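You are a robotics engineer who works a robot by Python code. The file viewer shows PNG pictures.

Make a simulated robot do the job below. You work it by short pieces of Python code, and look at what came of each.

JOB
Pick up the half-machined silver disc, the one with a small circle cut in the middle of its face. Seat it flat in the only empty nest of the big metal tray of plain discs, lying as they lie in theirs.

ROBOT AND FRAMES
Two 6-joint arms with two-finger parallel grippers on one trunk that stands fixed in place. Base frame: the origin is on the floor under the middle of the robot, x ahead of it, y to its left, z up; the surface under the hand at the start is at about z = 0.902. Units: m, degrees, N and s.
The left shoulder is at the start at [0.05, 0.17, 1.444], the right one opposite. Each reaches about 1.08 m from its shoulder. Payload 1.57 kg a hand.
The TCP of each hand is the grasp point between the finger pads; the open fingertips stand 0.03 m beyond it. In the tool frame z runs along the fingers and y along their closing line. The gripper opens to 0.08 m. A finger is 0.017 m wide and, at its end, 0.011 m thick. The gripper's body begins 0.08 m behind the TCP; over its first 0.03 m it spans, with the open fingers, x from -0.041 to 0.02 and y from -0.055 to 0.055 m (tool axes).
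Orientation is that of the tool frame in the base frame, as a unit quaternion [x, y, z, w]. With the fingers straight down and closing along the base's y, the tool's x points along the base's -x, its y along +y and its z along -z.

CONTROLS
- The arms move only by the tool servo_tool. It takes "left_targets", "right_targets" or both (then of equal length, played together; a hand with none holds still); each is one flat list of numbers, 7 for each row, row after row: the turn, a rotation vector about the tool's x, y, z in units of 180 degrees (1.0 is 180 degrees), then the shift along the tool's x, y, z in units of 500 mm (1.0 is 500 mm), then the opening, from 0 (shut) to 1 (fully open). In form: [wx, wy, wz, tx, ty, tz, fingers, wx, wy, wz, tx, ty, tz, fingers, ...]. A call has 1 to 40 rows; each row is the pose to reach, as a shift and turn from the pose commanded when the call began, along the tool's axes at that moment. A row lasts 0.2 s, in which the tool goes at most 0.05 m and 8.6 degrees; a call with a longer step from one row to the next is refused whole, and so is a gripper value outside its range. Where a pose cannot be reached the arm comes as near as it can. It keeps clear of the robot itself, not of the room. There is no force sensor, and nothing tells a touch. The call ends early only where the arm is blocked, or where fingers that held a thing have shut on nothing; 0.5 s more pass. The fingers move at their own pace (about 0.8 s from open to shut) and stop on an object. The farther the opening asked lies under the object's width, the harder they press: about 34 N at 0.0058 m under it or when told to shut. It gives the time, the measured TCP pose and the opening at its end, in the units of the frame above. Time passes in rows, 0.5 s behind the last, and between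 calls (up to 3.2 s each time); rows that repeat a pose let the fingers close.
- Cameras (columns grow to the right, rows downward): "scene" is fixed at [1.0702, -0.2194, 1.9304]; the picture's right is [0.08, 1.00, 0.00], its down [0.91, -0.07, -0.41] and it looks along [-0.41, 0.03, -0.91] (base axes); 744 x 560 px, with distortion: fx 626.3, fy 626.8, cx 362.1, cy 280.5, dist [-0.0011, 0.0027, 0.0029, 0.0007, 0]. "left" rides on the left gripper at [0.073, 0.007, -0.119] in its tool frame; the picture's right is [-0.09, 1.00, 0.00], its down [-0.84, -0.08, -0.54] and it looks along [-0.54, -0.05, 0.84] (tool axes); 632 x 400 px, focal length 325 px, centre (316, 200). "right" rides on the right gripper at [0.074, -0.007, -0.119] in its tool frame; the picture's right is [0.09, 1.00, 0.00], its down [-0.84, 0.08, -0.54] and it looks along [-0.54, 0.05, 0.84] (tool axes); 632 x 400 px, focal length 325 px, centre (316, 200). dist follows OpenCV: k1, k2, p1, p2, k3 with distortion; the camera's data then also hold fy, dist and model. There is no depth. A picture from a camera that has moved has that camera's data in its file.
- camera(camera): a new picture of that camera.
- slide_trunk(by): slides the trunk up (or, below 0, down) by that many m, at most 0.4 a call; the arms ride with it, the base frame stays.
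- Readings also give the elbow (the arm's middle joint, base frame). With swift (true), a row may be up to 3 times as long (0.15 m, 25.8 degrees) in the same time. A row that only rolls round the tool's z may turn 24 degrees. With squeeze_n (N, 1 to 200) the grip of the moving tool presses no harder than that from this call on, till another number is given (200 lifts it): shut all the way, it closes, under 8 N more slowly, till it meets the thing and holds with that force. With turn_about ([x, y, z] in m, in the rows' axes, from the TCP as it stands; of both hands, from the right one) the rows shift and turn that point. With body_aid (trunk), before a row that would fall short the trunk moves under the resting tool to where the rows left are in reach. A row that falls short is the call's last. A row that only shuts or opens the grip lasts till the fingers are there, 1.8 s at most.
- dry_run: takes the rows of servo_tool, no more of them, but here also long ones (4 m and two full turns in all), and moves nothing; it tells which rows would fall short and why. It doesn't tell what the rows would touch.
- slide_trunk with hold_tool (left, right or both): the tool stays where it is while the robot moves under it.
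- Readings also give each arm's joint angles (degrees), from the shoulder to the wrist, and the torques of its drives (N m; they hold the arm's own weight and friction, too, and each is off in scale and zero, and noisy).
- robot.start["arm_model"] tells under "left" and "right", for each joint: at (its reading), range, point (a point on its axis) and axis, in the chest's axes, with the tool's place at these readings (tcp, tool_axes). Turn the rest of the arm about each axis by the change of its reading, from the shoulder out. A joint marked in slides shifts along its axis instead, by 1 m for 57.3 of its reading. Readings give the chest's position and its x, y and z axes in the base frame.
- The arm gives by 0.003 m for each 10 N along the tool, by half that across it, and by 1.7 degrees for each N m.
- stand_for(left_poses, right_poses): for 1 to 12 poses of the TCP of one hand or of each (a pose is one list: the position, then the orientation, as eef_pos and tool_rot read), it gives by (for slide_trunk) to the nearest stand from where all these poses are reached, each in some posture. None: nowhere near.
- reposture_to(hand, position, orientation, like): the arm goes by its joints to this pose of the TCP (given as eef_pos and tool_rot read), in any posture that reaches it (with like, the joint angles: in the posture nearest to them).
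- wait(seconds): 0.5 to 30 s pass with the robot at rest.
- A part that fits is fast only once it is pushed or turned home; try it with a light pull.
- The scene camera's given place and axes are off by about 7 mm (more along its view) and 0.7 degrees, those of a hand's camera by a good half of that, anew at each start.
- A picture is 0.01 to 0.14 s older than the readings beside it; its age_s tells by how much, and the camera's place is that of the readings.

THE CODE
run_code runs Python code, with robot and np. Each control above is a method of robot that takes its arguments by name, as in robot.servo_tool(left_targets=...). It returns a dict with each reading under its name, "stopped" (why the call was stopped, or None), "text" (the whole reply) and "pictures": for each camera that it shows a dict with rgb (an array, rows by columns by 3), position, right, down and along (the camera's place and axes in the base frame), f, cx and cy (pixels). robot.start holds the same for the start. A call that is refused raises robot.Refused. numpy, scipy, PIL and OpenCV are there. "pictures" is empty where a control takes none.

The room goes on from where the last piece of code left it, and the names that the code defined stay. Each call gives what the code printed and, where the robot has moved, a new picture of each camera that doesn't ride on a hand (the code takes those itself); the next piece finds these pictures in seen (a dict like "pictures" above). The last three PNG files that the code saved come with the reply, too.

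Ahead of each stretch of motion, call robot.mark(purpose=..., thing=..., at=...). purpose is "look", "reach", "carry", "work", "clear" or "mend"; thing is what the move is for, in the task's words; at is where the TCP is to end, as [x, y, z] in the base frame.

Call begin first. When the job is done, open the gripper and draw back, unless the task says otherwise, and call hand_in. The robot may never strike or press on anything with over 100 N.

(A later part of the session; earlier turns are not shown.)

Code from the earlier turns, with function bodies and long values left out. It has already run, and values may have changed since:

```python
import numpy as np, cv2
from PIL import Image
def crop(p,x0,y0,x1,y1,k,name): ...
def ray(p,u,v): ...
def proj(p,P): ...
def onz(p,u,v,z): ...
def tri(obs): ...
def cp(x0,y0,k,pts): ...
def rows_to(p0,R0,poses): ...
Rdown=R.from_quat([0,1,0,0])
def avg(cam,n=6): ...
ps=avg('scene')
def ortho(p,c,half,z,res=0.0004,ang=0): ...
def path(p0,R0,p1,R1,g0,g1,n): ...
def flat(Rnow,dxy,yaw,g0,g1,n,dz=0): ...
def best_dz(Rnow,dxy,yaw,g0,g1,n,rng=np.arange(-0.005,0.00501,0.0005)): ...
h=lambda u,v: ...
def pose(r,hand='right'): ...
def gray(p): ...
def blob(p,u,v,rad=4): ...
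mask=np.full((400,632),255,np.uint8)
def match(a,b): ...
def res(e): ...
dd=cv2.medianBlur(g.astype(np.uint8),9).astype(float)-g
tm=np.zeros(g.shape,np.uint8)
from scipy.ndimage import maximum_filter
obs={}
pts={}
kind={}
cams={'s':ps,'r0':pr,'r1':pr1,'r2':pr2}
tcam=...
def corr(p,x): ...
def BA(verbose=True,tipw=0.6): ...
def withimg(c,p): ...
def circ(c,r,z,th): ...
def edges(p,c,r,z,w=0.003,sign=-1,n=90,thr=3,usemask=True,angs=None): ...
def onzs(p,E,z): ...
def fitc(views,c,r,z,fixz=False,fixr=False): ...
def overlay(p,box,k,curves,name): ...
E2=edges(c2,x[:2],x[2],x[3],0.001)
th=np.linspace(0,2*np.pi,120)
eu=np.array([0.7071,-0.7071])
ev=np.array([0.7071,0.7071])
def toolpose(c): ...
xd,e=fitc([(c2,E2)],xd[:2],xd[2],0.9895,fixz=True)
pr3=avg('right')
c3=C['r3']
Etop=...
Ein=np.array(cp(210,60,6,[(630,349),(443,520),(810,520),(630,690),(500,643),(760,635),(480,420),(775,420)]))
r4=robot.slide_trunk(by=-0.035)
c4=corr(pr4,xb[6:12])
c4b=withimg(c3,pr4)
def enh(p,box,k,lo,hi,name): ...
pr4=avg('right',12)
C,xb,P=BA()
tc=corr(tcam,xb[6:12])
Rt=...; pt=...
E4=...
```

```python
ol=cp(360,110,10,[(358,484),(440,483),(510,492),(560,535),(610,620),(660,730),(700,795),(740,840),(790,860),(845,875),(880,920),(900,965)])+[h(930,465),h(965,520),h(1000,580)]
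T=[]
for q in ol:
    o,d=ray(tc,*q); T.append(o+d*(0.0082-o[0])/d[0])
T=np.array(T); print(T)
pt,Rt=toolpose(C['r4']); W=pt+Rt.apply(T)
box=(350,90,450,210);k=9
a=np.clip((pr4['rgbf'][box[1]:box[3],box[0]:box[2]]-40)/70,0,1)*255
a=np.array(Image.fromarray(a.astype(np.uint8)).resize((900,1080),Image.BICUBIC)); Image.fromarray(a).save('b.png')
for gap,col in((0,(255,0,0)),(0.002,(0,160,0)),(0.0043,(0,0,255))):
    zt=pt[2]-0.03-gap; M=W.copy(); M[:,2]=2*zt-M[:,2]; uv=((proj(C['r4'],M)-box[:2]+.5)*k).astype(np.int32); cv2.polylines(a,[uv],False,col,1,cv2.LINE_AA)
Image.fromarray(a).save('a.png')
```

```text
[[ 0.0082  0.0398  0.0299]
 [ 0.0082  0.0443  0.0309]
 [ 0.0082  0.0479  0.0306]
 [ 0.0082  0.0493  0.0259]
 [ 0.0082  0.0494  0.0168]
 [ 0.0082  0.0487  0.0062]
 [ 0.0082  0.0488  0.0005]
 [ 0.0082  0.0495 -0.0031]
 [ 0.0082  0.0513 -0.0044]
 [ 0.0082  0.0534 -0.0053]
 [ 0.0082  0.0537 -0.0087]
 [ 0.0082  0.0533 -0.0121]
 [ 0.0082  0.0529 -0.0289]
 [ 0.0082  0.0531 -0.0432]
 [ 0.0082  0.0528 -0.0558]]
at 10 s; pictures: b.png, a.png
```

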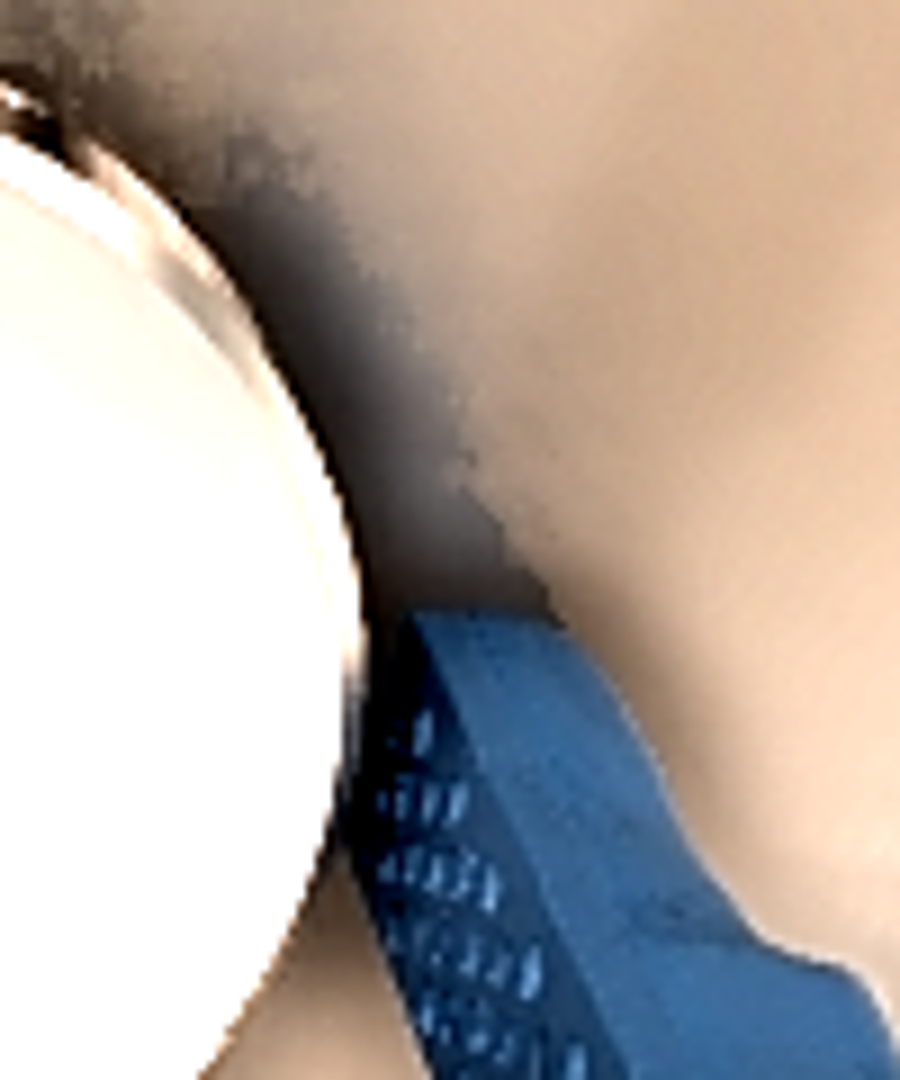

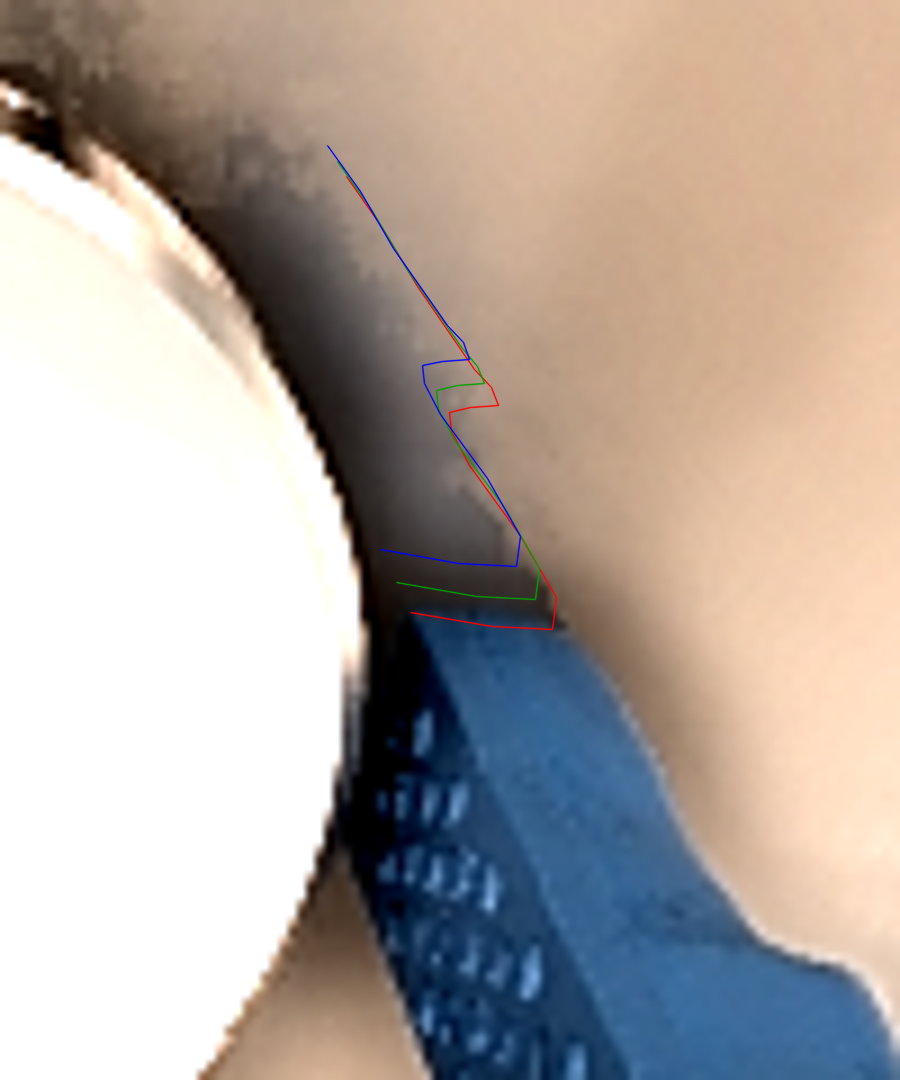

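```python
robot.mark(purpose='mend',thing='half-machined silver disc',at=[0.915,-0.119,1.013])
r5=robot.slide_trunk(by=0.003); print(r5['text'])
pr5=avg('right')
robot.mark(purpose='reach',thing='half-machined silver disc',at=[0.915,-0.119,1.013])
r6=robot.servo_tool(right_targets=[0,0,0,0,0,0,0.0]); print(r6['text'])
avg('right',3); pr6=avg('right')
crop(pr5,210,80,430,260,6,'a.png');crop(pr6,210,80,430,260,6,'b.png')
Image.fromarray(pr6['rgb']).resize((1264,800),Image.LANCZOS).save('c.png')
```

```text
clock: 10.8
left_eef_pos: [0.793, 0.1706, 1.0137]
left_tool_rot: [-0.001, 1.0, 0.0, -0.001]
left_width: 0.08
left_joint angles: [0.0, 0.0, 10.3, 9.2, -0.1, -89.9, 0.1]
left_joint torques: [0.25, 0.02, -0.19, -0.24, 0.0, -0.02, -0.01]
left_elbow: [0.6921, 0.1727, 1.2364]
right_eef_pos: [0.915, -0.1191, 1.0126]
right_tool_rot: [-0.465, 0.885, -0.001, -0.002]
right_width: 0.0795
right_joint angles: [-3.4, 0.0, 13.3, 13.3, -0.2, -89.9, -52.1]
right_joint torques: [-0.57, 0.08, -0.03, -0.18, -0.08, 0.07, 0.02]
right_elbow: [0.813, -0.1239, 1.2353]
trunk travel left (down, up): [-0.741, 0.229]
chest position: [0.0028, 0.0004, 1.2338]
chest axes: [[1.0, 0.0, -0.0019], [0.0, 1.0, -0.0001], [0.0019, 0.0001, 1.0]]
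clock: 12.0
left_eef_pos: [0.7931, 0.1705, 1.0135]
left_tool_rot: [-0.001, 1.0, 0.0, -0.001]
left_width: 0.08
left_joint angles: [0.0, 0.0, 10.4, 9.2, -0.1, -89.9, 0.1]
left_joint torques: [-0.12, 0.04, -0.03, -0.07, -0.01, -0.02, 0.0]
left_elbow: [0.6921, 0.1727, 1.2364]
right_eef_pos: [0.9151, -0.1191, 1.0124]
right_tool_rot: [-0.466, 0.885, -0.003, -0.001]
right_width: 0.0747
right_joint angles: [-3.4, 0.0, 13.3, 13.3, -0.3, -89.9, -52.1]
right_joint torques: [-0.52, 0.07, 0.04, 0.0, 0.08, -0.05, 0.0]
right_elbow: [0.8107, -0.1222, 1.2365]
right joints allow a turn about the tool's z of: [220.0, -120.0]
trunk travel left (down, up): [-0.741, 0.229]
chest position: [0.0029, 0.0003, 1.2336]
chest axes: [[1.0, 0.0, -0.0019], [0.0, 1.0, 0.0], [0.0019, 0.0, 1.0]]
at 12 s; pictures: scene, a.png, b.png, c.png
```

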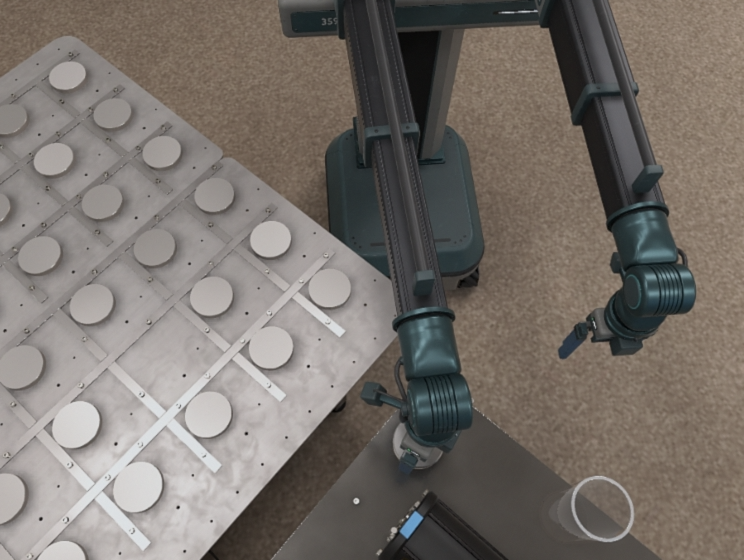

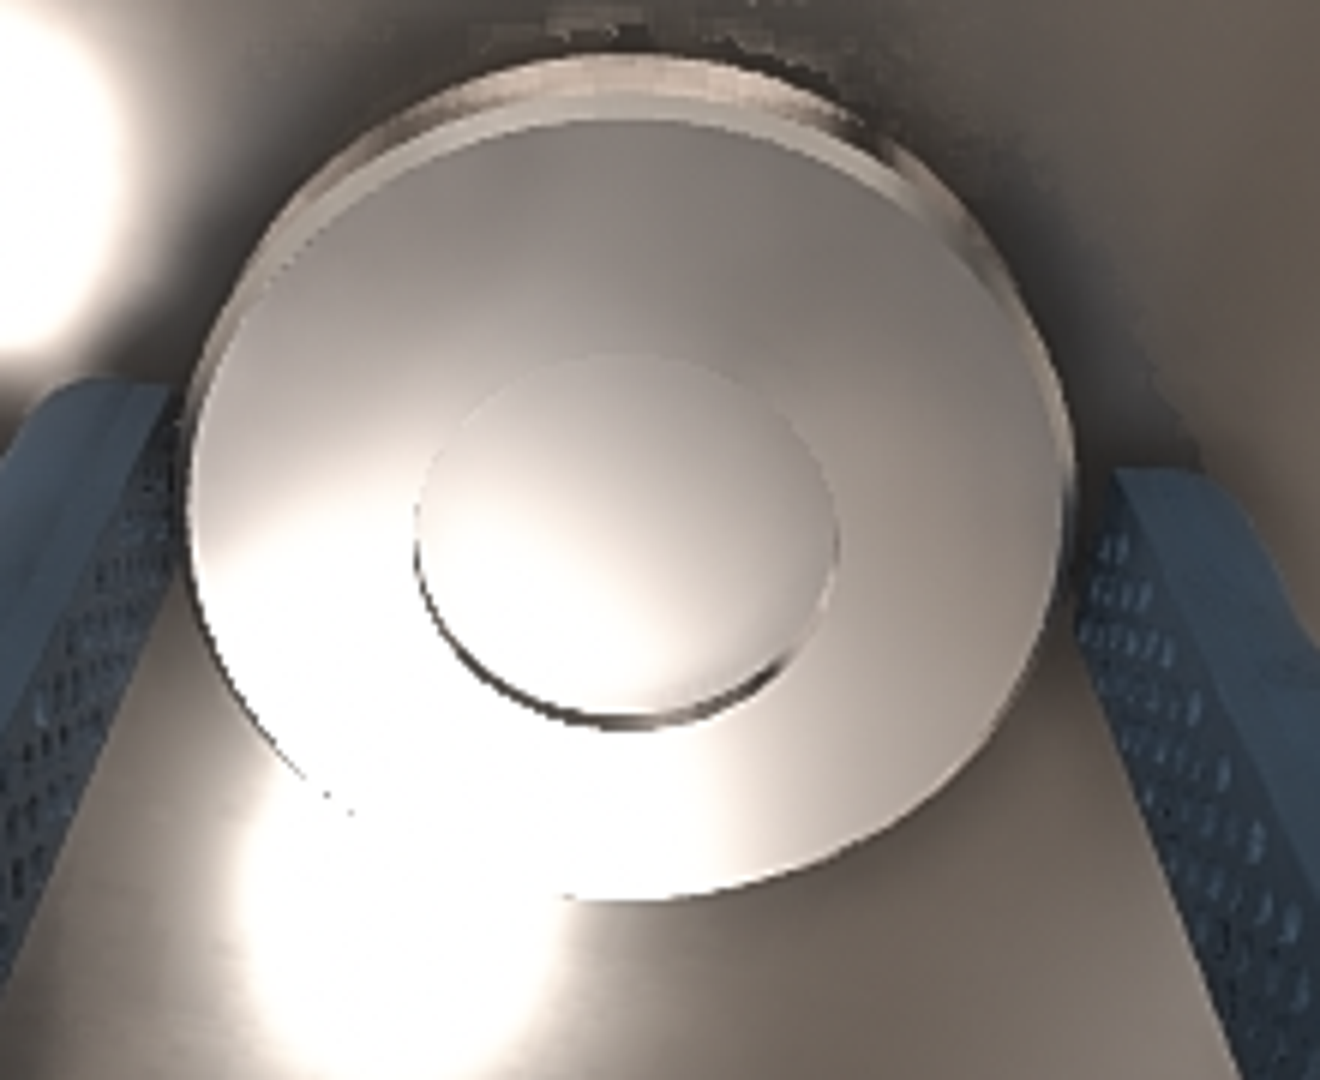

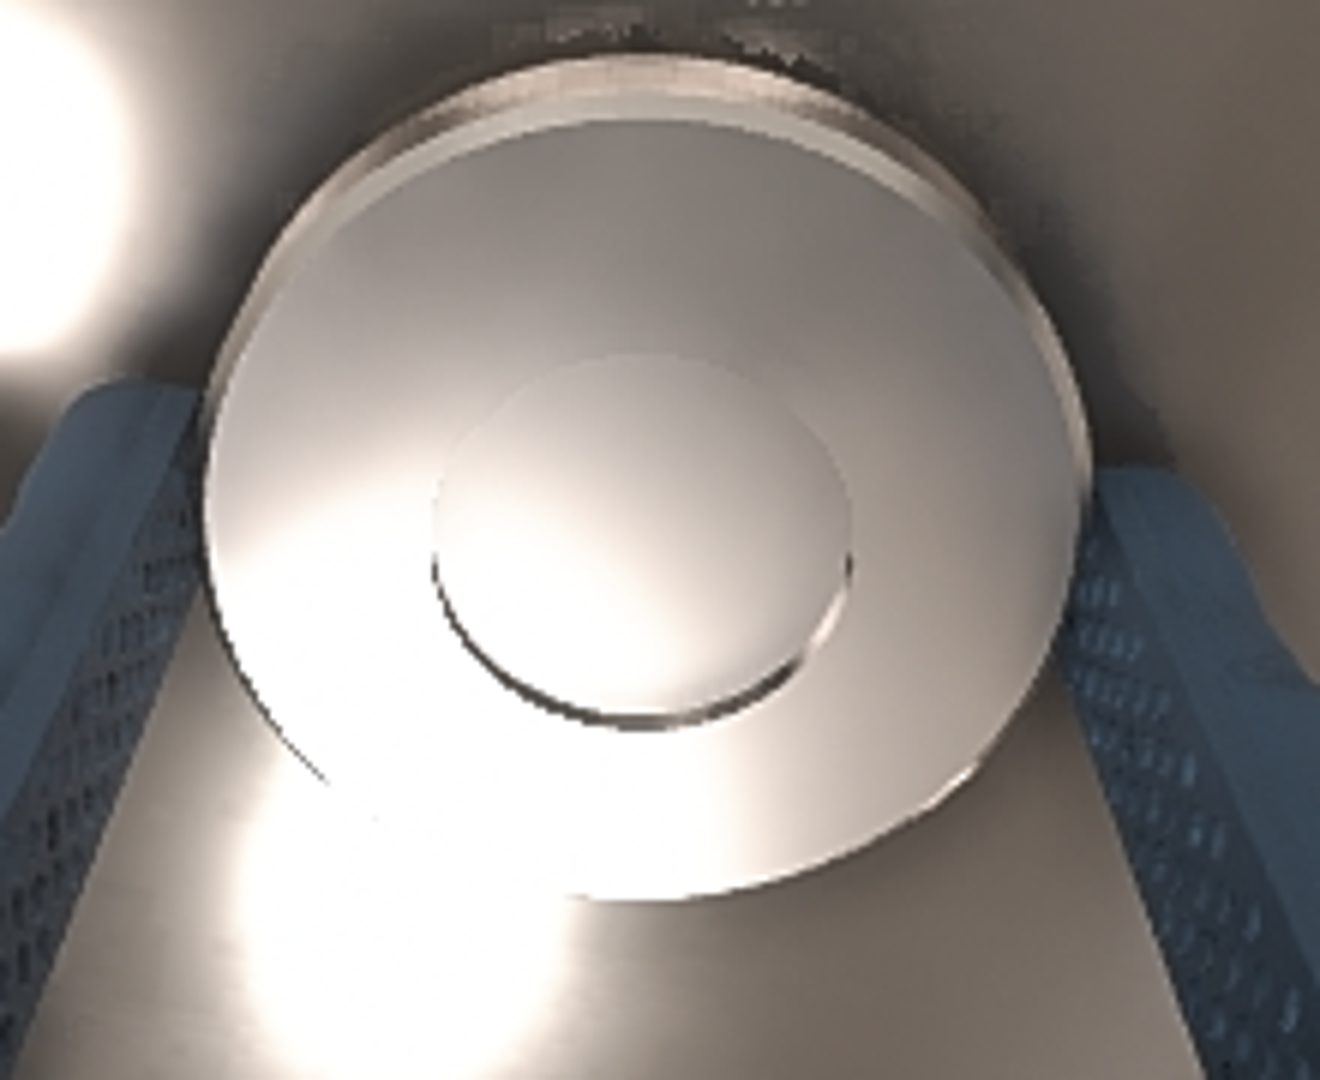

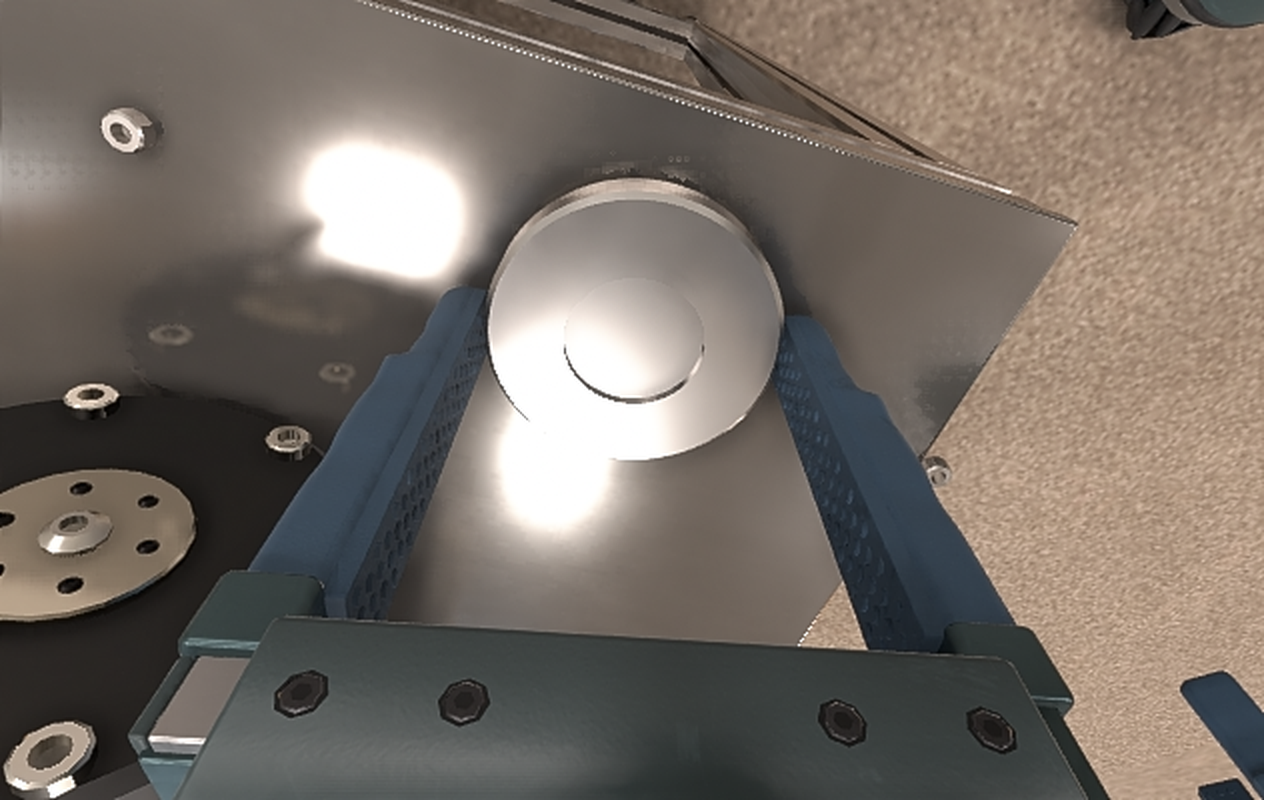

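```python
robot.mark(purpose='carry',thing='half-machined silver disc',at=[0.729,-0.555,0.934])
r7=robot.slide_trunk(by=0.03); print(r7['text'])
avg('right',3); pr7=avg('right')
crop(pr7,210,80,430,260,6,'a.png')
Image.fromarray(pr7['rgb']).resize((1264,800),Image.LANCZOS).save('b.png')
TD={}
for i in (-2,-1,0,1):
  for j in (-1,0,1):
    if (i,j)==(0,0): continue
    c=np.array([0.729,-0.554])+0.1485*(i*eu+j*ev); x=np.r_[c,0.0375,0.9097]
    for w in (0.007,0.002):
        V=[(C[k],edges(C[k],x[:2],x[2],x[3],w)) for k in('s','r0')]; V=[v for v in V if len(v[1])>15]
        x,e=fitc(V,x[:2],x[2],0.9097,fixz=len(V)<2)
    TD[i,j]=x
Am=np.array([[1,i,j] for i,j in TD]); Y=np.array(list(TD.values())); co=np.linalg.lstsq(Am,Y,rcond=None)[0]; print(co); print(((Y-Am@co)[:,:2]@np.array([eu,ev]).T*1000).round(1))
nest=co[0,:2]
pt,Rt=toolpose(corr(pr7,xb[6:12])); print(pt)
dxy=nest-np.array([0.9152,-0.1187]); dz=best_dz(Rt,dxy,34.5,0,0,18); print(dxy,dz)
```

```text
clock: 12.9
left_eef_pos: [0.7931, 0.1706, 1.0446]
left_tool_rot: [-0.001, 1.0, 0.0, -0.001]
left_width: 0.08
left_joint angles: [0.0, 0.0, 10.4, 9.2, -0.1, -89.9, 0.1]
left_joint torques: [0.16, 0.07, 0.46, -0.22, 0.0, -0.03, -0.01]
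left_elbow: [0.6909, 0.1713, 1.2675]
right_eef_pos: [0.9147, -0.1182, 1.0449]
right_tool_rot: [-0.466, 0.885, -0.002, -0.002]
right_width: 0.0747
right_joint angles: [-3.4, 0.0, 13.3, 13.3, -0.3, -90.0, -52.1]
right_joint torques: [0.16, 0.09, -0.08, -0.22, -0.07, 0.0, 0.0]
right_elbow: [0.8108, -0.1245, 1.2666]
trunk travel left (down, up): [-0.771, 0.199]
chest position: [0.0024, 0.0001, 1.2659]
chest axes: [[1.0, 0.0, -0.0019], [0.0, 1.0, -0.0001], [0.0019, 0.0001, 1.0]]
[[ 0.7293 -0.5551  0.0377  0.9098]
 [ 0.1059 -0.1057 -0.0001  0.    ]
 [ 0.1044  0.1057 -0.0001  0.0002]]
[[ 0.2  0.3]
 [-1.  -0.1]
 [ 1.1  0.2]
 [ 0.7 -0.8]
 [ 0.1  0.8]
 [-0.2 -1.6]
 [-1.5  0.7]
 [-0.6  1.1]
 [ 0.6 -0.3]
 [ 0.9 -0.7]
 [-0.3  0.2]]
[ 0.9158 -0.119   1.0453]
ok dz [-0.0035 -0.003  -0.0025 -0.002  -0.0015 -0.001 ]
[-0.1859 -0.4364] -0.0020000000000000026
at 13 s; pictures: scene, a.png, b.png
```

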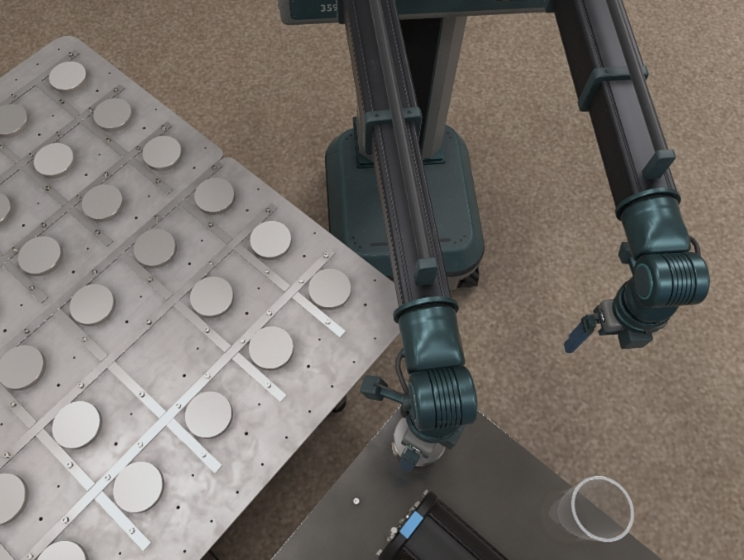

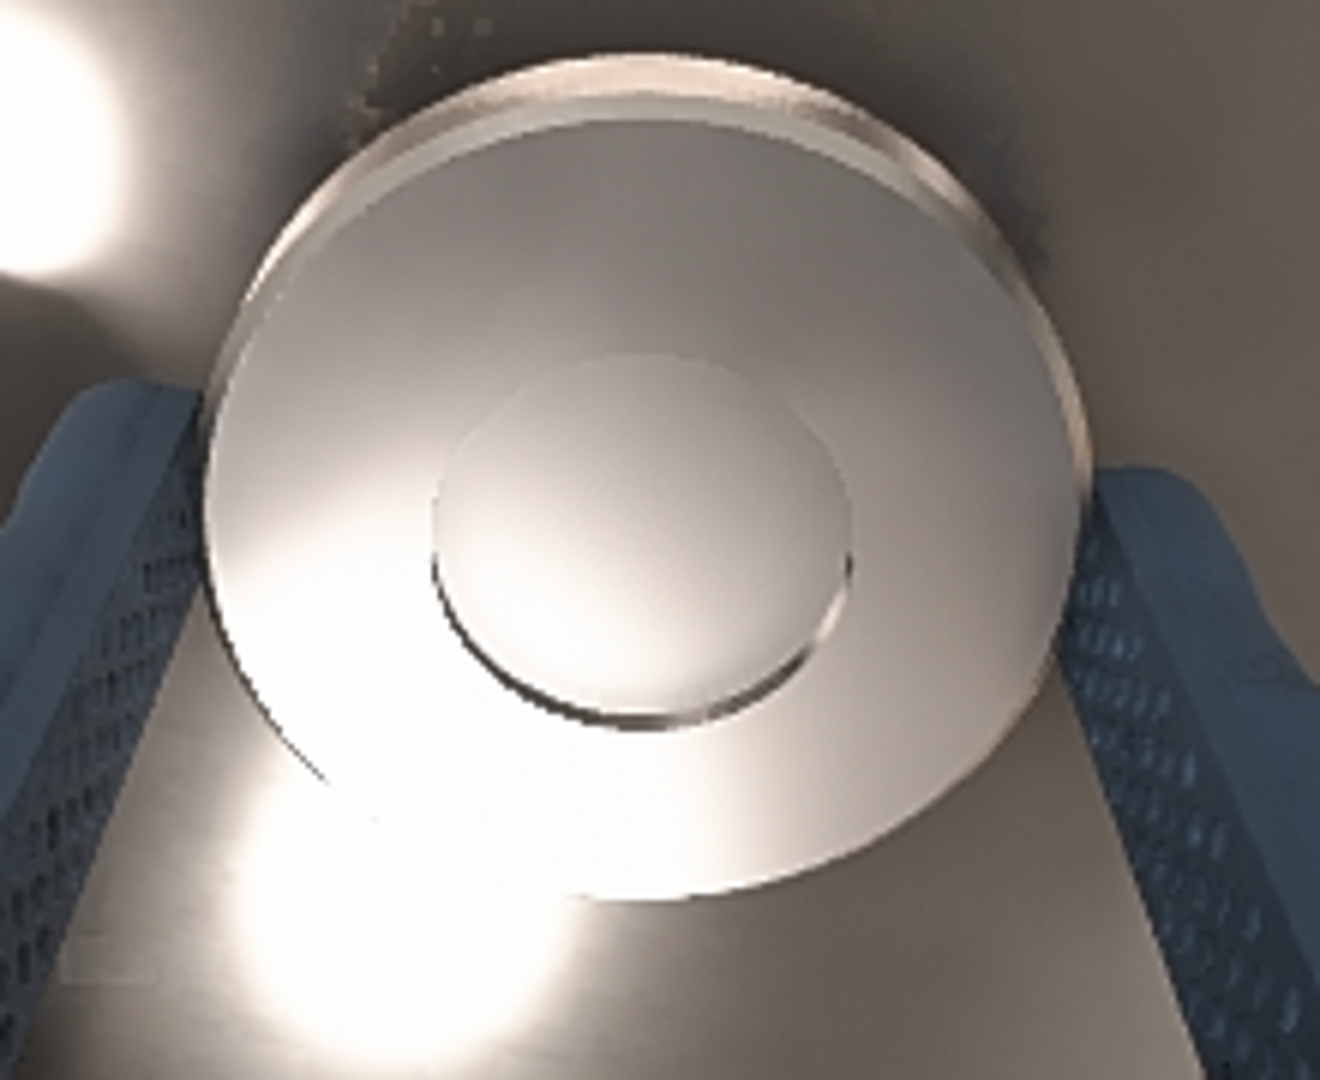

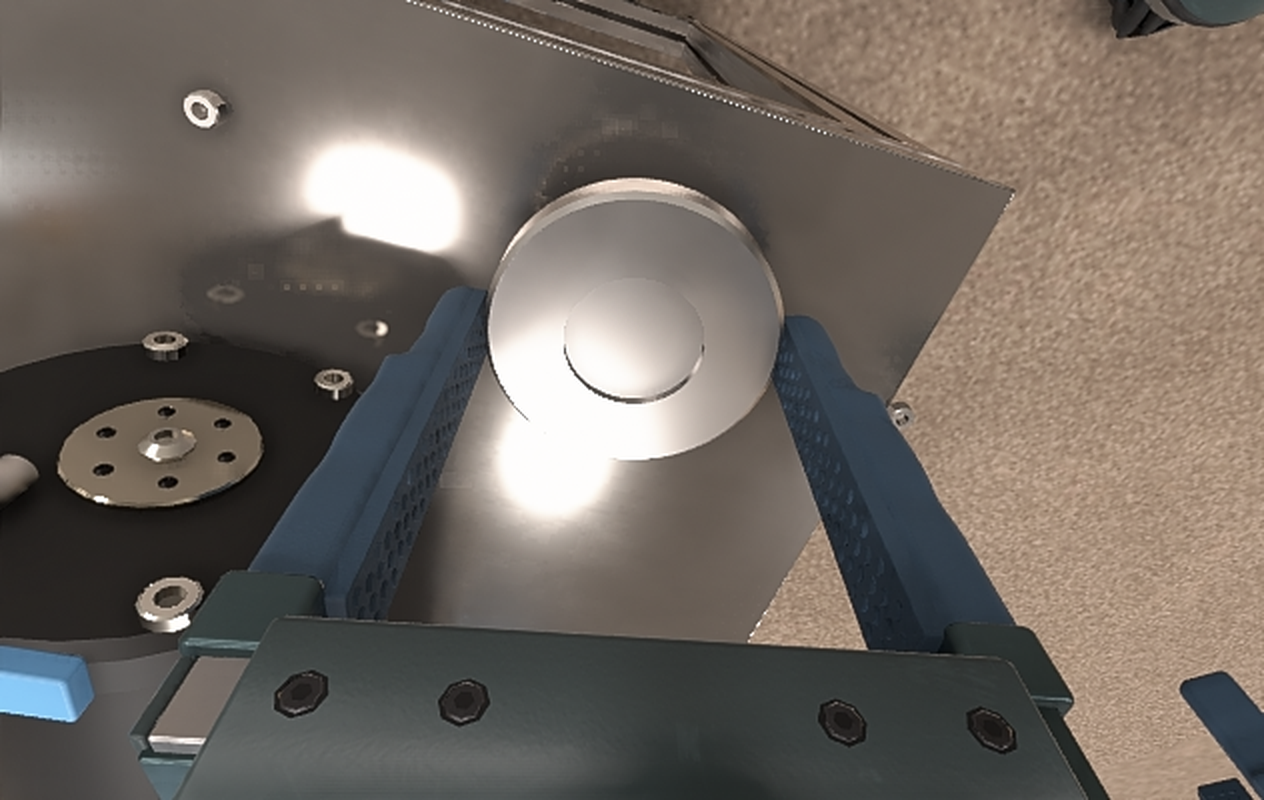

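```python
robot.mark(purpose='carry',thing='half-machined silver disc',at=[0.729,-0.555,0.934])
r8=robot.servo_tool(right_targets=flat(Rt,dxy,34.5,0,0,18,-0.00225)); print(r8['text'])
avg('right',4); pr8=avg('right')
c8=corr(pr8,xb[6:12]); pt,Rt=toolpose(c8); print(pt,(Rt*Rdown.inv()).as_euler('zyx',degrees=True))
overlay(c8,(0,0,632,400),2,[(circ(nest,0.0377,0.8977,th),(255,0,0)),(np.array([P[n] for n in P if kind[n]=='tray']),(0,255,0))],'a.png')
```

```text
clock: 13.9
left_eef_pos: [0.7927, 0.1705, 1.0438]
left_tool_rot: [-0.001, 1.0, 0.0, -0.001]
left_width: 0.08
left_joint angles: [0.0, 0.0, 10.4, 9.2, -0.1, -89.9, 0.1]
left_joint torques: [-0.09, 0.04, -0.03, 0.11, -0.03, -0.02, 0.01]
left_elbow: [0.6917, 0.1663, 1.2655]
right_eef_pos: [0.8977, -0.1601, 1.0432]
right_tool_rot: [-0.49, 0.872, -0.002, -0.002]
right_width: 0.0747
right_joint angles: [-0.7, 0.0, 12.8, 12.8, -0.2, -90.1, -57.9]
right_joint torques: [-0.74, 0.09, 0.38, 0.27, -0.1, -0.08, 0.07]
right_elbow: [0.7948, -0.1611, 1.267]
right hand out of reach, approached as far as the arm can: row 4 (row 4: the arm is stretched; short by 0.012 m and 1.0 degrees)
right joints allow a turn about the tool's z of: [230.0, -110.0]
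trunk travel left (down, up): [-0.771, 0.199]
chest position: [0.0032, -0.001, 1.2651]
chest axes: [[1.0, 0.0001, -0.002], [-0.0001, 1.0, 0.0002], [0.002, -0.0002, 1.0]]
[ 0.898  -0.1595  1.0456] [58.5768  0.0982 -0.2778]
at 14 s; pictures: scene, a.png
```

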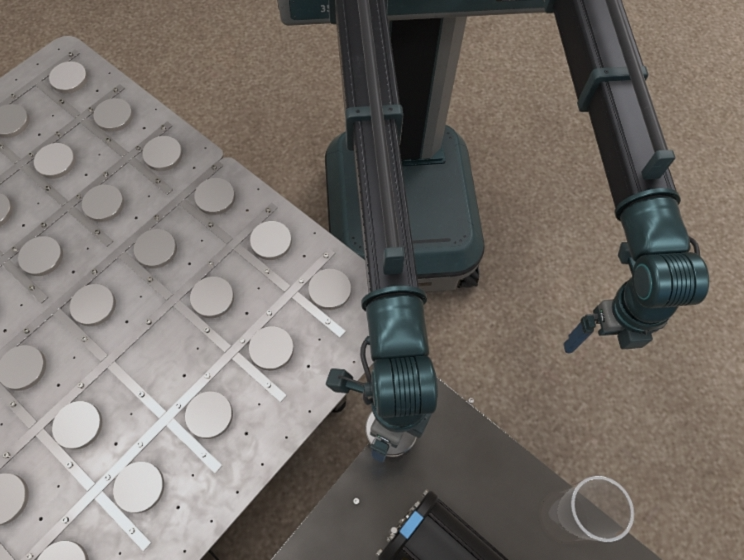

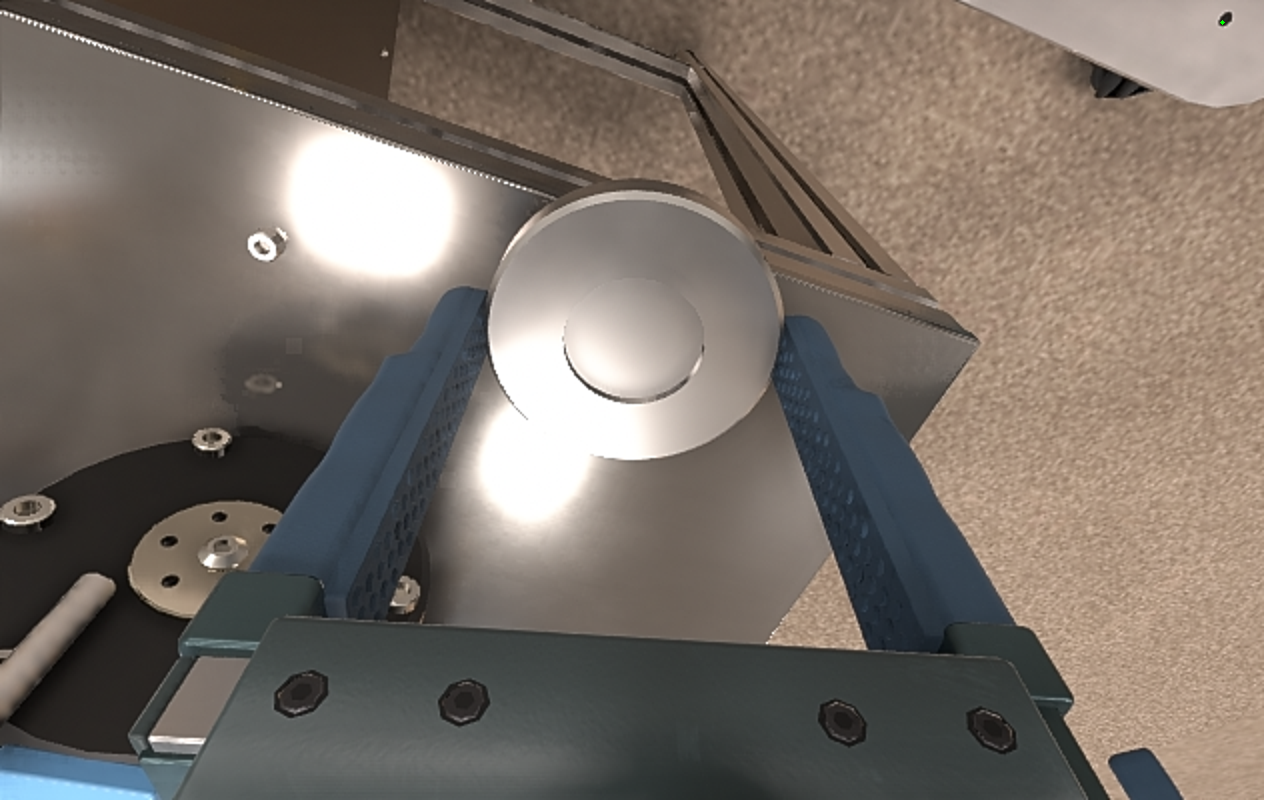

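```python
def flat2(Rnow,dxy,yaw,g,n,z0,z1,frac=1.0):
    t=Rnow.inv().apply([dxy[0],dxy[1],0]); out=[]
    for i in range(1,n+1):
        a=(0.5-0.5*np.cos(np.pi*i/n))*frac
        out+=[0.,0.,float(-yaw/180*a),float(t[0]/.5*a),float(t[1]/.5*a),float(-(z0+(z1-z0)*a)/.5),float(g)]
    return out
now=(pt[:2]+np.array(r8['right_eef_pos'][:2]))/2
dxy=nest-now-[0,0.0003]; print(dxy)
okf=lambda rows:'every row' in robot.dry_run(right_targets=rows)['text']
zs=np.arange(-0.006,0.00601,0.0005)
for fr in (0.001,0.05,0.1,0.3,0.6,1.0):
    print(fr,np.round([z*1000 for z in zs if okf(flat2(Rt,dxy,31.4,0,1,z,z,fr))],1))
```

```text
[-0.1685 -0.3956]
0.001 [-4.  -3.5 -3.  -2.5 -2.  -1.5 -1.  -0.5  0.   0.5  1.   1.5]
0.05 [-3.5 -3.  -2.5 -2.  -1.5 -1.  -0.5  0.   0.5  1. ]
0.1 [-4.  -3.5 -3.  -2.5 -2.  -1.5 -1.  -0.5  0.   0.5]
0.3 [-4.5 -4.  -3.5 -3.  -2.5 -2.  -1.5 -1.  -0.5]
0.6 [-4.  -3.5 -3.  -2.5 -2.  -1.5 -1. ]
1.0 [-4.5 -4.  -3.5 -3.  -2.5 -2. ]
at 14 s; pictures: scene
```

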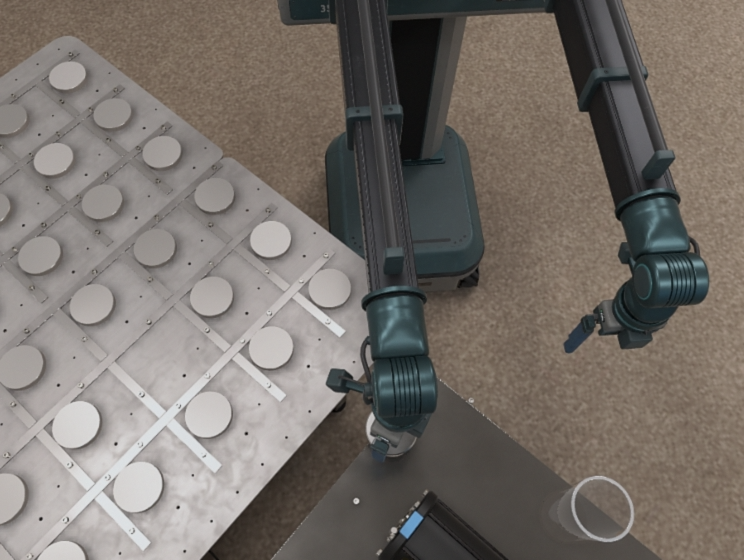

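```python
offs=[o for o in np.arange(-0.002,0.00201,0.00025) if okf(flat2(Rt,dxy,31.4,0,16,-0.0016+o,-0.0033+o))]; print(np.round(offs,5))
o=(offs[0]+offs[-1])/2
robot.mark(purpose='carry',thing='half-machined silver disc',at=[0.729,-0.555,0.934])
r9=robot.servo_tool(right_targets=flat2(Rt,dxy,31.4,0,16,-0.0016+o,-0.0033+o)); print(r9['text'])
avg('right',4); pr9=avg('right')
c9=corr(pr9,xb[6:12]); pt,Rt=toolpose(c9); print(pt,(Rt*Rdown.inv()).as_euler('zyx',degrees=True))
overlay(c9,(0,0,632,400),2,[(circ(nest,0.0377,0.8977,th),(255,0,0)),(np.array([P[n] for n in P if kind[n]=='tray' and (P[n]-c9['position'])@c9['along']>0.05]),(0,255,0))],'a.png')
```

```text
[-0.0018 -0.0015 -0.0013 -0.001  -0.0008 -0.0005 -0.0003  0.    ]
clock: 16.4
left_eef_pos: [0.7929, 0.1704, 1.0439]
left_tool_rot: [-0.001, 1.0, 0.0, -0.002]
left_width: 0.08
left_joint angles: [0.0, 0.0, 10.4, 9.2, -0.1, -89.9, 0.1]
left_joint torques: [-0.63, 0.04, 0.15, 0.1, -0.02, -0.02, 0.01]
left_elbow: [0.6917, 0.1663, 1.2655]
right_eef_pos: [0.7858, -0.4262, 1.0424]
right_tool_rot: [-0.639, 0.769, -0.003, -0.001]
right_width: 0.0747
right_joint angles: [19.1, 0.0, 10.8, 10.8, -0.4, -89.8, -98.6]
right_joint torques: [-0.22, 0.06, 0.38, 0.24, -0.14, 0.05, 0.07]
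right_elbow: [0.6905, -0.3909, 1.265]
right hand out of reach, approached as far as the arm can: row 10 (row 10: the arm can't take that pose from this posture; short by 0.01 m and 1.0 degrees)
right joints allow a turn about the tool's z of: [270.0, -70.0]
trunk travel left (down, up): [-0.771, 0.199]
chest position: [0.0032, -0.0012, 1.2651]
chest axes: [[1.0, 0.0001, -0.002], [-0.0001, 1.0, 0.0003], [0.002, -0.0003, 1.0]]
[ 0.7868 -0.4242  1.0442] [79.4663  0.0328 -0.3719]
at 16 s; pictures: scene, a.png
```

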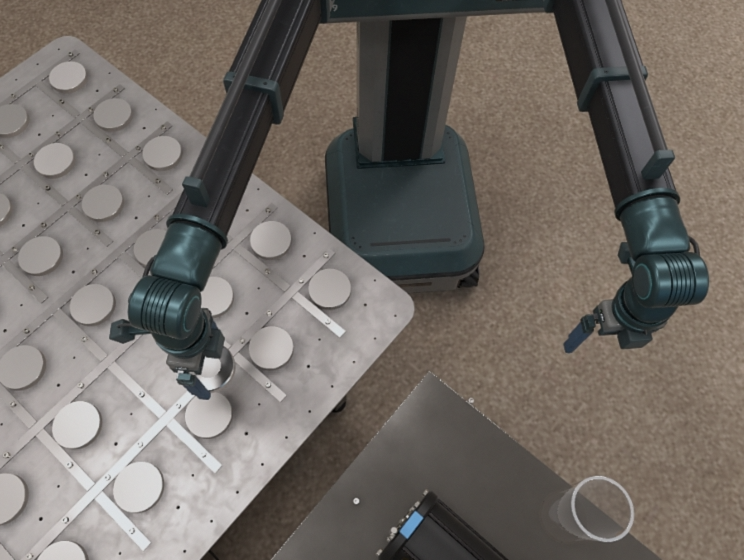

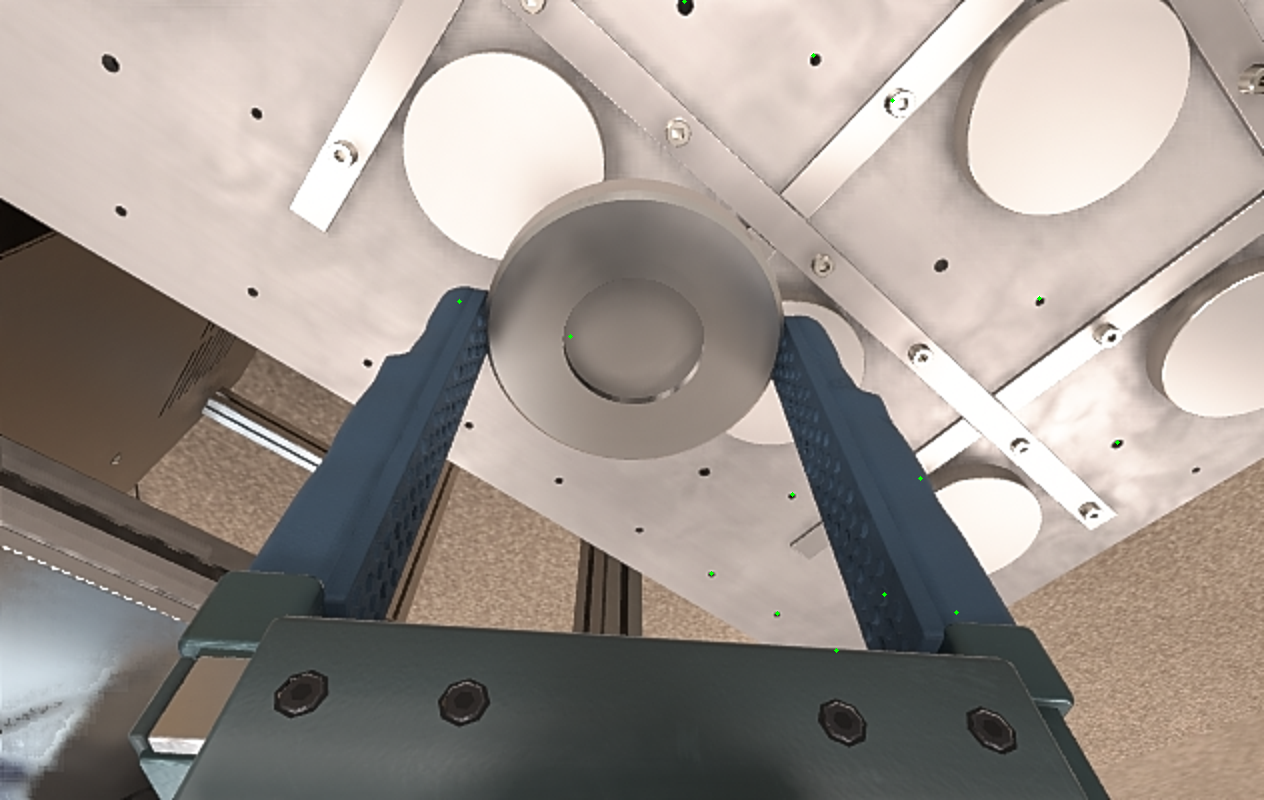

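```python
for n in list(obs):
    if kind[n]=='tray' and P[n][2]>0.8985: print('drop',n,P[n]); obs.pop(n)
hm=mask.copy(); cv2.circle(hm,(317,160),85,0,-1); hm=cv2.erode(hm,np.ones((15,15),np.uint8))
# all scene holes as candidates
cand=[]
for v,u in np.argwhere((dd==maximum_filter(dd,7))&(dd>35)&(tm>0)):
    a=blob(ps,u,v,3); w=gray(ps)[v-4:v+5,u-4:u+5]
    if w.max()-np.median(w)<14: cand.append((a,onz(C['s'],*a,0.8977)))
def addview(key,p,hm=hm):
    cams[key]=p; c=corr(p,xb[6:12]); gg=gray(p); cnt=0
    for i,(a,X) in enumerate(cand):
        if (X-c['position'])@c['along']<0.05: continue
        q=proj(c,X)[0]
        if not(12<q[0]<619 and 12<q[1]<295 and hm[int(q[1]),int(q[0])]): continue
        ui,vi=int(q[0]),int(q[1]); w=gg[vi-8:vi+9,ui-8:ui+9]
        if np.median(w)-w.min()<60 or (w<np.median(w)-50).mean()>0.4: continue
        try: b=blob(p,ui,vi,8)
        except Exception: continue
        if np.linalg.norm(np.array(b)-q)>4.5: continue
        nm=[n for n in obs if kind[n]=='tray' and np.linalg.norm(np.array(obs[n][0][1])-a)<1.5]
        if nm: n=nm[0]
        else: n='k%d'%i; obs[n]=[('s',a)]; pts[n]=X; kind[n]='tray'
        obs[n]=[o for o in obs[n] if o[0]!=key]+[(key,b)]; cnt+=1
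    print(key,cnt)
addview('r9',pr9)
C,xb,P=BA(False); tc=corr(tcam,xb[6:12]); pt,Rt=toolpose(C['r9']); print(pt,(Rt*Rdown.inv()).as_euler('zyx',degrees=True),xb[:12])
ztray=np.mean([P[n][2] for n in P if kind[n]=='tray']); print('tray',ztray,'corner',P['corner'])
print([np.round(proj(C[k],P[n])[0]-uv,1).tolist() for n in obs for k,uv in obs[n] if k=='r9'])
def getnest():
    TD={}
    for i in (-2,-1,0,1):
      for j in (-1,0,1):
        if (i,j)==(0,0): continue
        c=np.array([0.729,-0.555])+0.149*(i*eu+j*ev); x=np.r_[c,0.0375,ztray+.012]
        for w in (0.006,0.002):
            V=[(C[k],edges(C[k],x[:2],x[2],x[3],w)) for k in('s','r0')]; V=[v for v in V if len(v[1])>15]
            x,e=fitc(V,x[:2],x[2],ztray+.012,fixz=len(V)<2)
        TD[i,j]=x
    Am=np.array([[1,i,j] for i,j in TD]); Y=np.array(list(TD.values())); return np.linalg.lstsq(Am,Y,rcond=None)[0][0],TD
nx,TD=getnest(); nest=nx[:2]; print('nest',nx)
# held disc in tool frame
EH=np.array(cp(210,80,6,[(645,120),(490,145),(345,220),(243,355),(207,510),(252,690),(645,900),(840,852),(1000,740),(1079,500),(1030,335),(860,172)]))
def held(c):
    x=np.r_[toolpose(c)[0][:2],0.0365,toolpose(c)[0][2]-0.024]
    x,e=fitc([(c,EH)],x[:2],0.0365,x[3],fixr=True); return x,e
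hx,e=held(C['r9']); print('held',hx,e)
dxy=nest+[0,0.0005]-hx[:2]; print(dxy)
for fr in (0.001,0.3,0.6,1.0):
    print(fr,np.round([z*1000 for z in zs if okf(flat2(Rt,dxy,10.5,0,1,z,z,fr))],1))
```

```text
r9 8
[ 0.787  -0.425   1.0443] [79.5008  0.0046 -0.4189] [-0.0011  0.0053 -0.008  -0.0005 -0.0025 -0.0061 -0.0034  0.0048 -0.0027
 -0.0007 -0.0013 -0.0032]
tray 0.8978744343740973 corner [ 0.8051 -0.0877  0.9764]
[[-0.1, 0.0], [-0.0, -0.0], [-0.0, -0.0], [0.2, 0.2], [-0.0, -0.1], [0.1, 0.0], [-0.2, -0.1], [0.1, -0.1]]
nest [ 0.7289 -0.5547  0.0377  0.9099]
held [ 0.787  -0.4242  0.0365  1.0201] 0.098
[-0.0581 -0.13  ]
0.001 [-2.  -1.5 -1.  -0.5  0.   0.5  1.   1.5  2.   2.5  3.   3.5]
0.3 [-2.5 -2.  -1.5 -1.  -0.5  0.   0.5  1.   1.5  2. ]
0.6 [-2.  -1.5 -1.  -0.5  0.   0.5  1.   1.5  2.   2.5]
1.0 [-0.5  0.   0.5  1.   1.5  2.   2.5  3.   3.5]
at 16 s; pictures: scene
```

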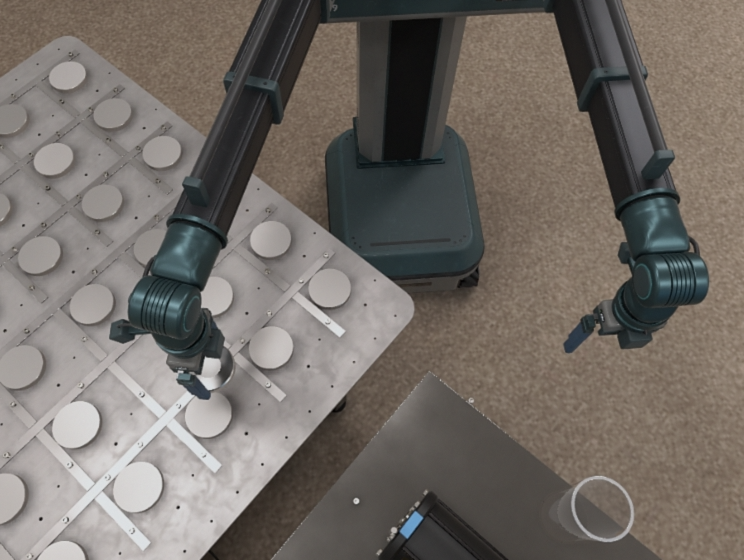

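```python
best=None
for z0_ in (0.0,0.0005):
  for z1_ in (0.0,0.0007,0.0014):
    offs=[o for o in np.arange(-0.003,0.00301,0.0005) if okf(flat2(Rt,dxy,10.5,0,10,z0_+o,z1_+o))]; print(z0_,z1_,np.round(offs,5))
    if offs and (best is None or len(offs)>best[0]): o=(offs[0]+offs[-1])/2; best=(len(offs),z0_+o,z1_+o)
print(best)
robot.mark(purpose='carry',thing='half-machined silver disc',at=[0.729,-0.555,0.934])
r10=robot.servo_tool(right_targets=flat2(Rt,dxy,10.5,0,10,best[1],best[2])); print(r10['text'])
avg('right',4); pr10=avg('right')
addview('r10',pr10)
C,xb,P=BA(False); tc=corr(tcam,xb[6:12]); pt,Rt=toolpose(C['r10']); print(pt,(Rt*Rdown.inv()).as_euler('zyx',degrees=True))
print([np.round(proj(C[k],P[n])[0]-uv,1).tolist() for n in obs for k,uv in obs[n] if k=='r10'])
ztray=np.mean([P[n][2] for n in P if kind[n]=='tray']); nx,TD=getnest(); nest=nx[:2]; hx,e=held(C['r10']); print(ztray,'nest',nx,'held',hx,e)
overlay(C['r10'],(0,0,632,400),2,[(circ(nest,0.0377,ztray,th),(255,0,0)),(circ(hx,0.0377,ztray,th),(0,0,255))],'a.png')
```

```text
0.0 0.0 [0.001  0.0015 0.002  0.0025 0.003 ]
0.0 0.0007 [0.0005 0.001  0.0015 0.002  0.0025 0.003 ]
0.0 0.0014 [0.0005 0.001  0.0015 0.002  0.0025 0.003 ]
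0.0005 0.0 [0.001  0.0015 0.002  0.0025]
0.0005 0.0007 [0.0005 0.001  0.0015 0.002  0.0025]
0.0005 0.0014 [0.     0.0005 0.001  0.0015 0.002  0.0025]
(6, np.float64(0.00175), np.float64(0.00245))
clock: 18.7
left_eef_pos: [0.7927, 0.17, 1.0441]
left_tool_rot: [-0.001, 1.0, 0.0, -0.001]
left_width: 0.08
left_joint angles: [0.0, 0.0, 10.4, 9.2, -0.1, -89.9, 0.1]
left_joint torques: [-0.14, 0.06, -0.19, -0.09, -0.02, -0.01, -0.01]
left_elbow: [0.6917, 0.1663, 1.2655]
right_eef_pos: [0.7261, -0.5556, 1.0435]
right_tool_rot: [0.707, -0.707, 0.003, 0.001]
right_width: 0.0747
right_joint angles: [29.6, 0.0, 10.7, 10.7, -0.2, -89.6, -119.7]
right_joint torques: [-0.02, 0.06, -0.4, -0.46, -0.04, -0.02, 0.01]
right_elbow: [0.6364, -0.5027, 1.2689]
right joints allow a turn about the tool's z of: [290.0, -50.0]
trunk travel left (down, up): [-0.771, 0.199]
chest position: [0.0016, -0.0011, 1.2641]
chest axes: [[1.0, 0.0, -0.0018], [0.0, 1.0, 0.0007], [0.0018, -0.0007, 1.0]]
r10 11
[ 0.7271 -0.5538  1.0441] [89.7982 -0.2386 -0.1888]
[[0.1, 0.0], [-0.3, -0.1], [-0.1, -0.0], [-0.3, 0.2], [-0.3, 0.1], [0.0, -0.1], [-0.0, 0.6], [0.3, 0.2], [-0.0, -0.2], [0.4, -0.3], [0.1, -0.3]]
0.8980689131721856 nest [ 0.729  -0.5549  0.0377  0.91  ] held [ 0.7271 -0.553   0.0365  1.0201] 0.119
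at 19 s; pictures: scene, a.png
```

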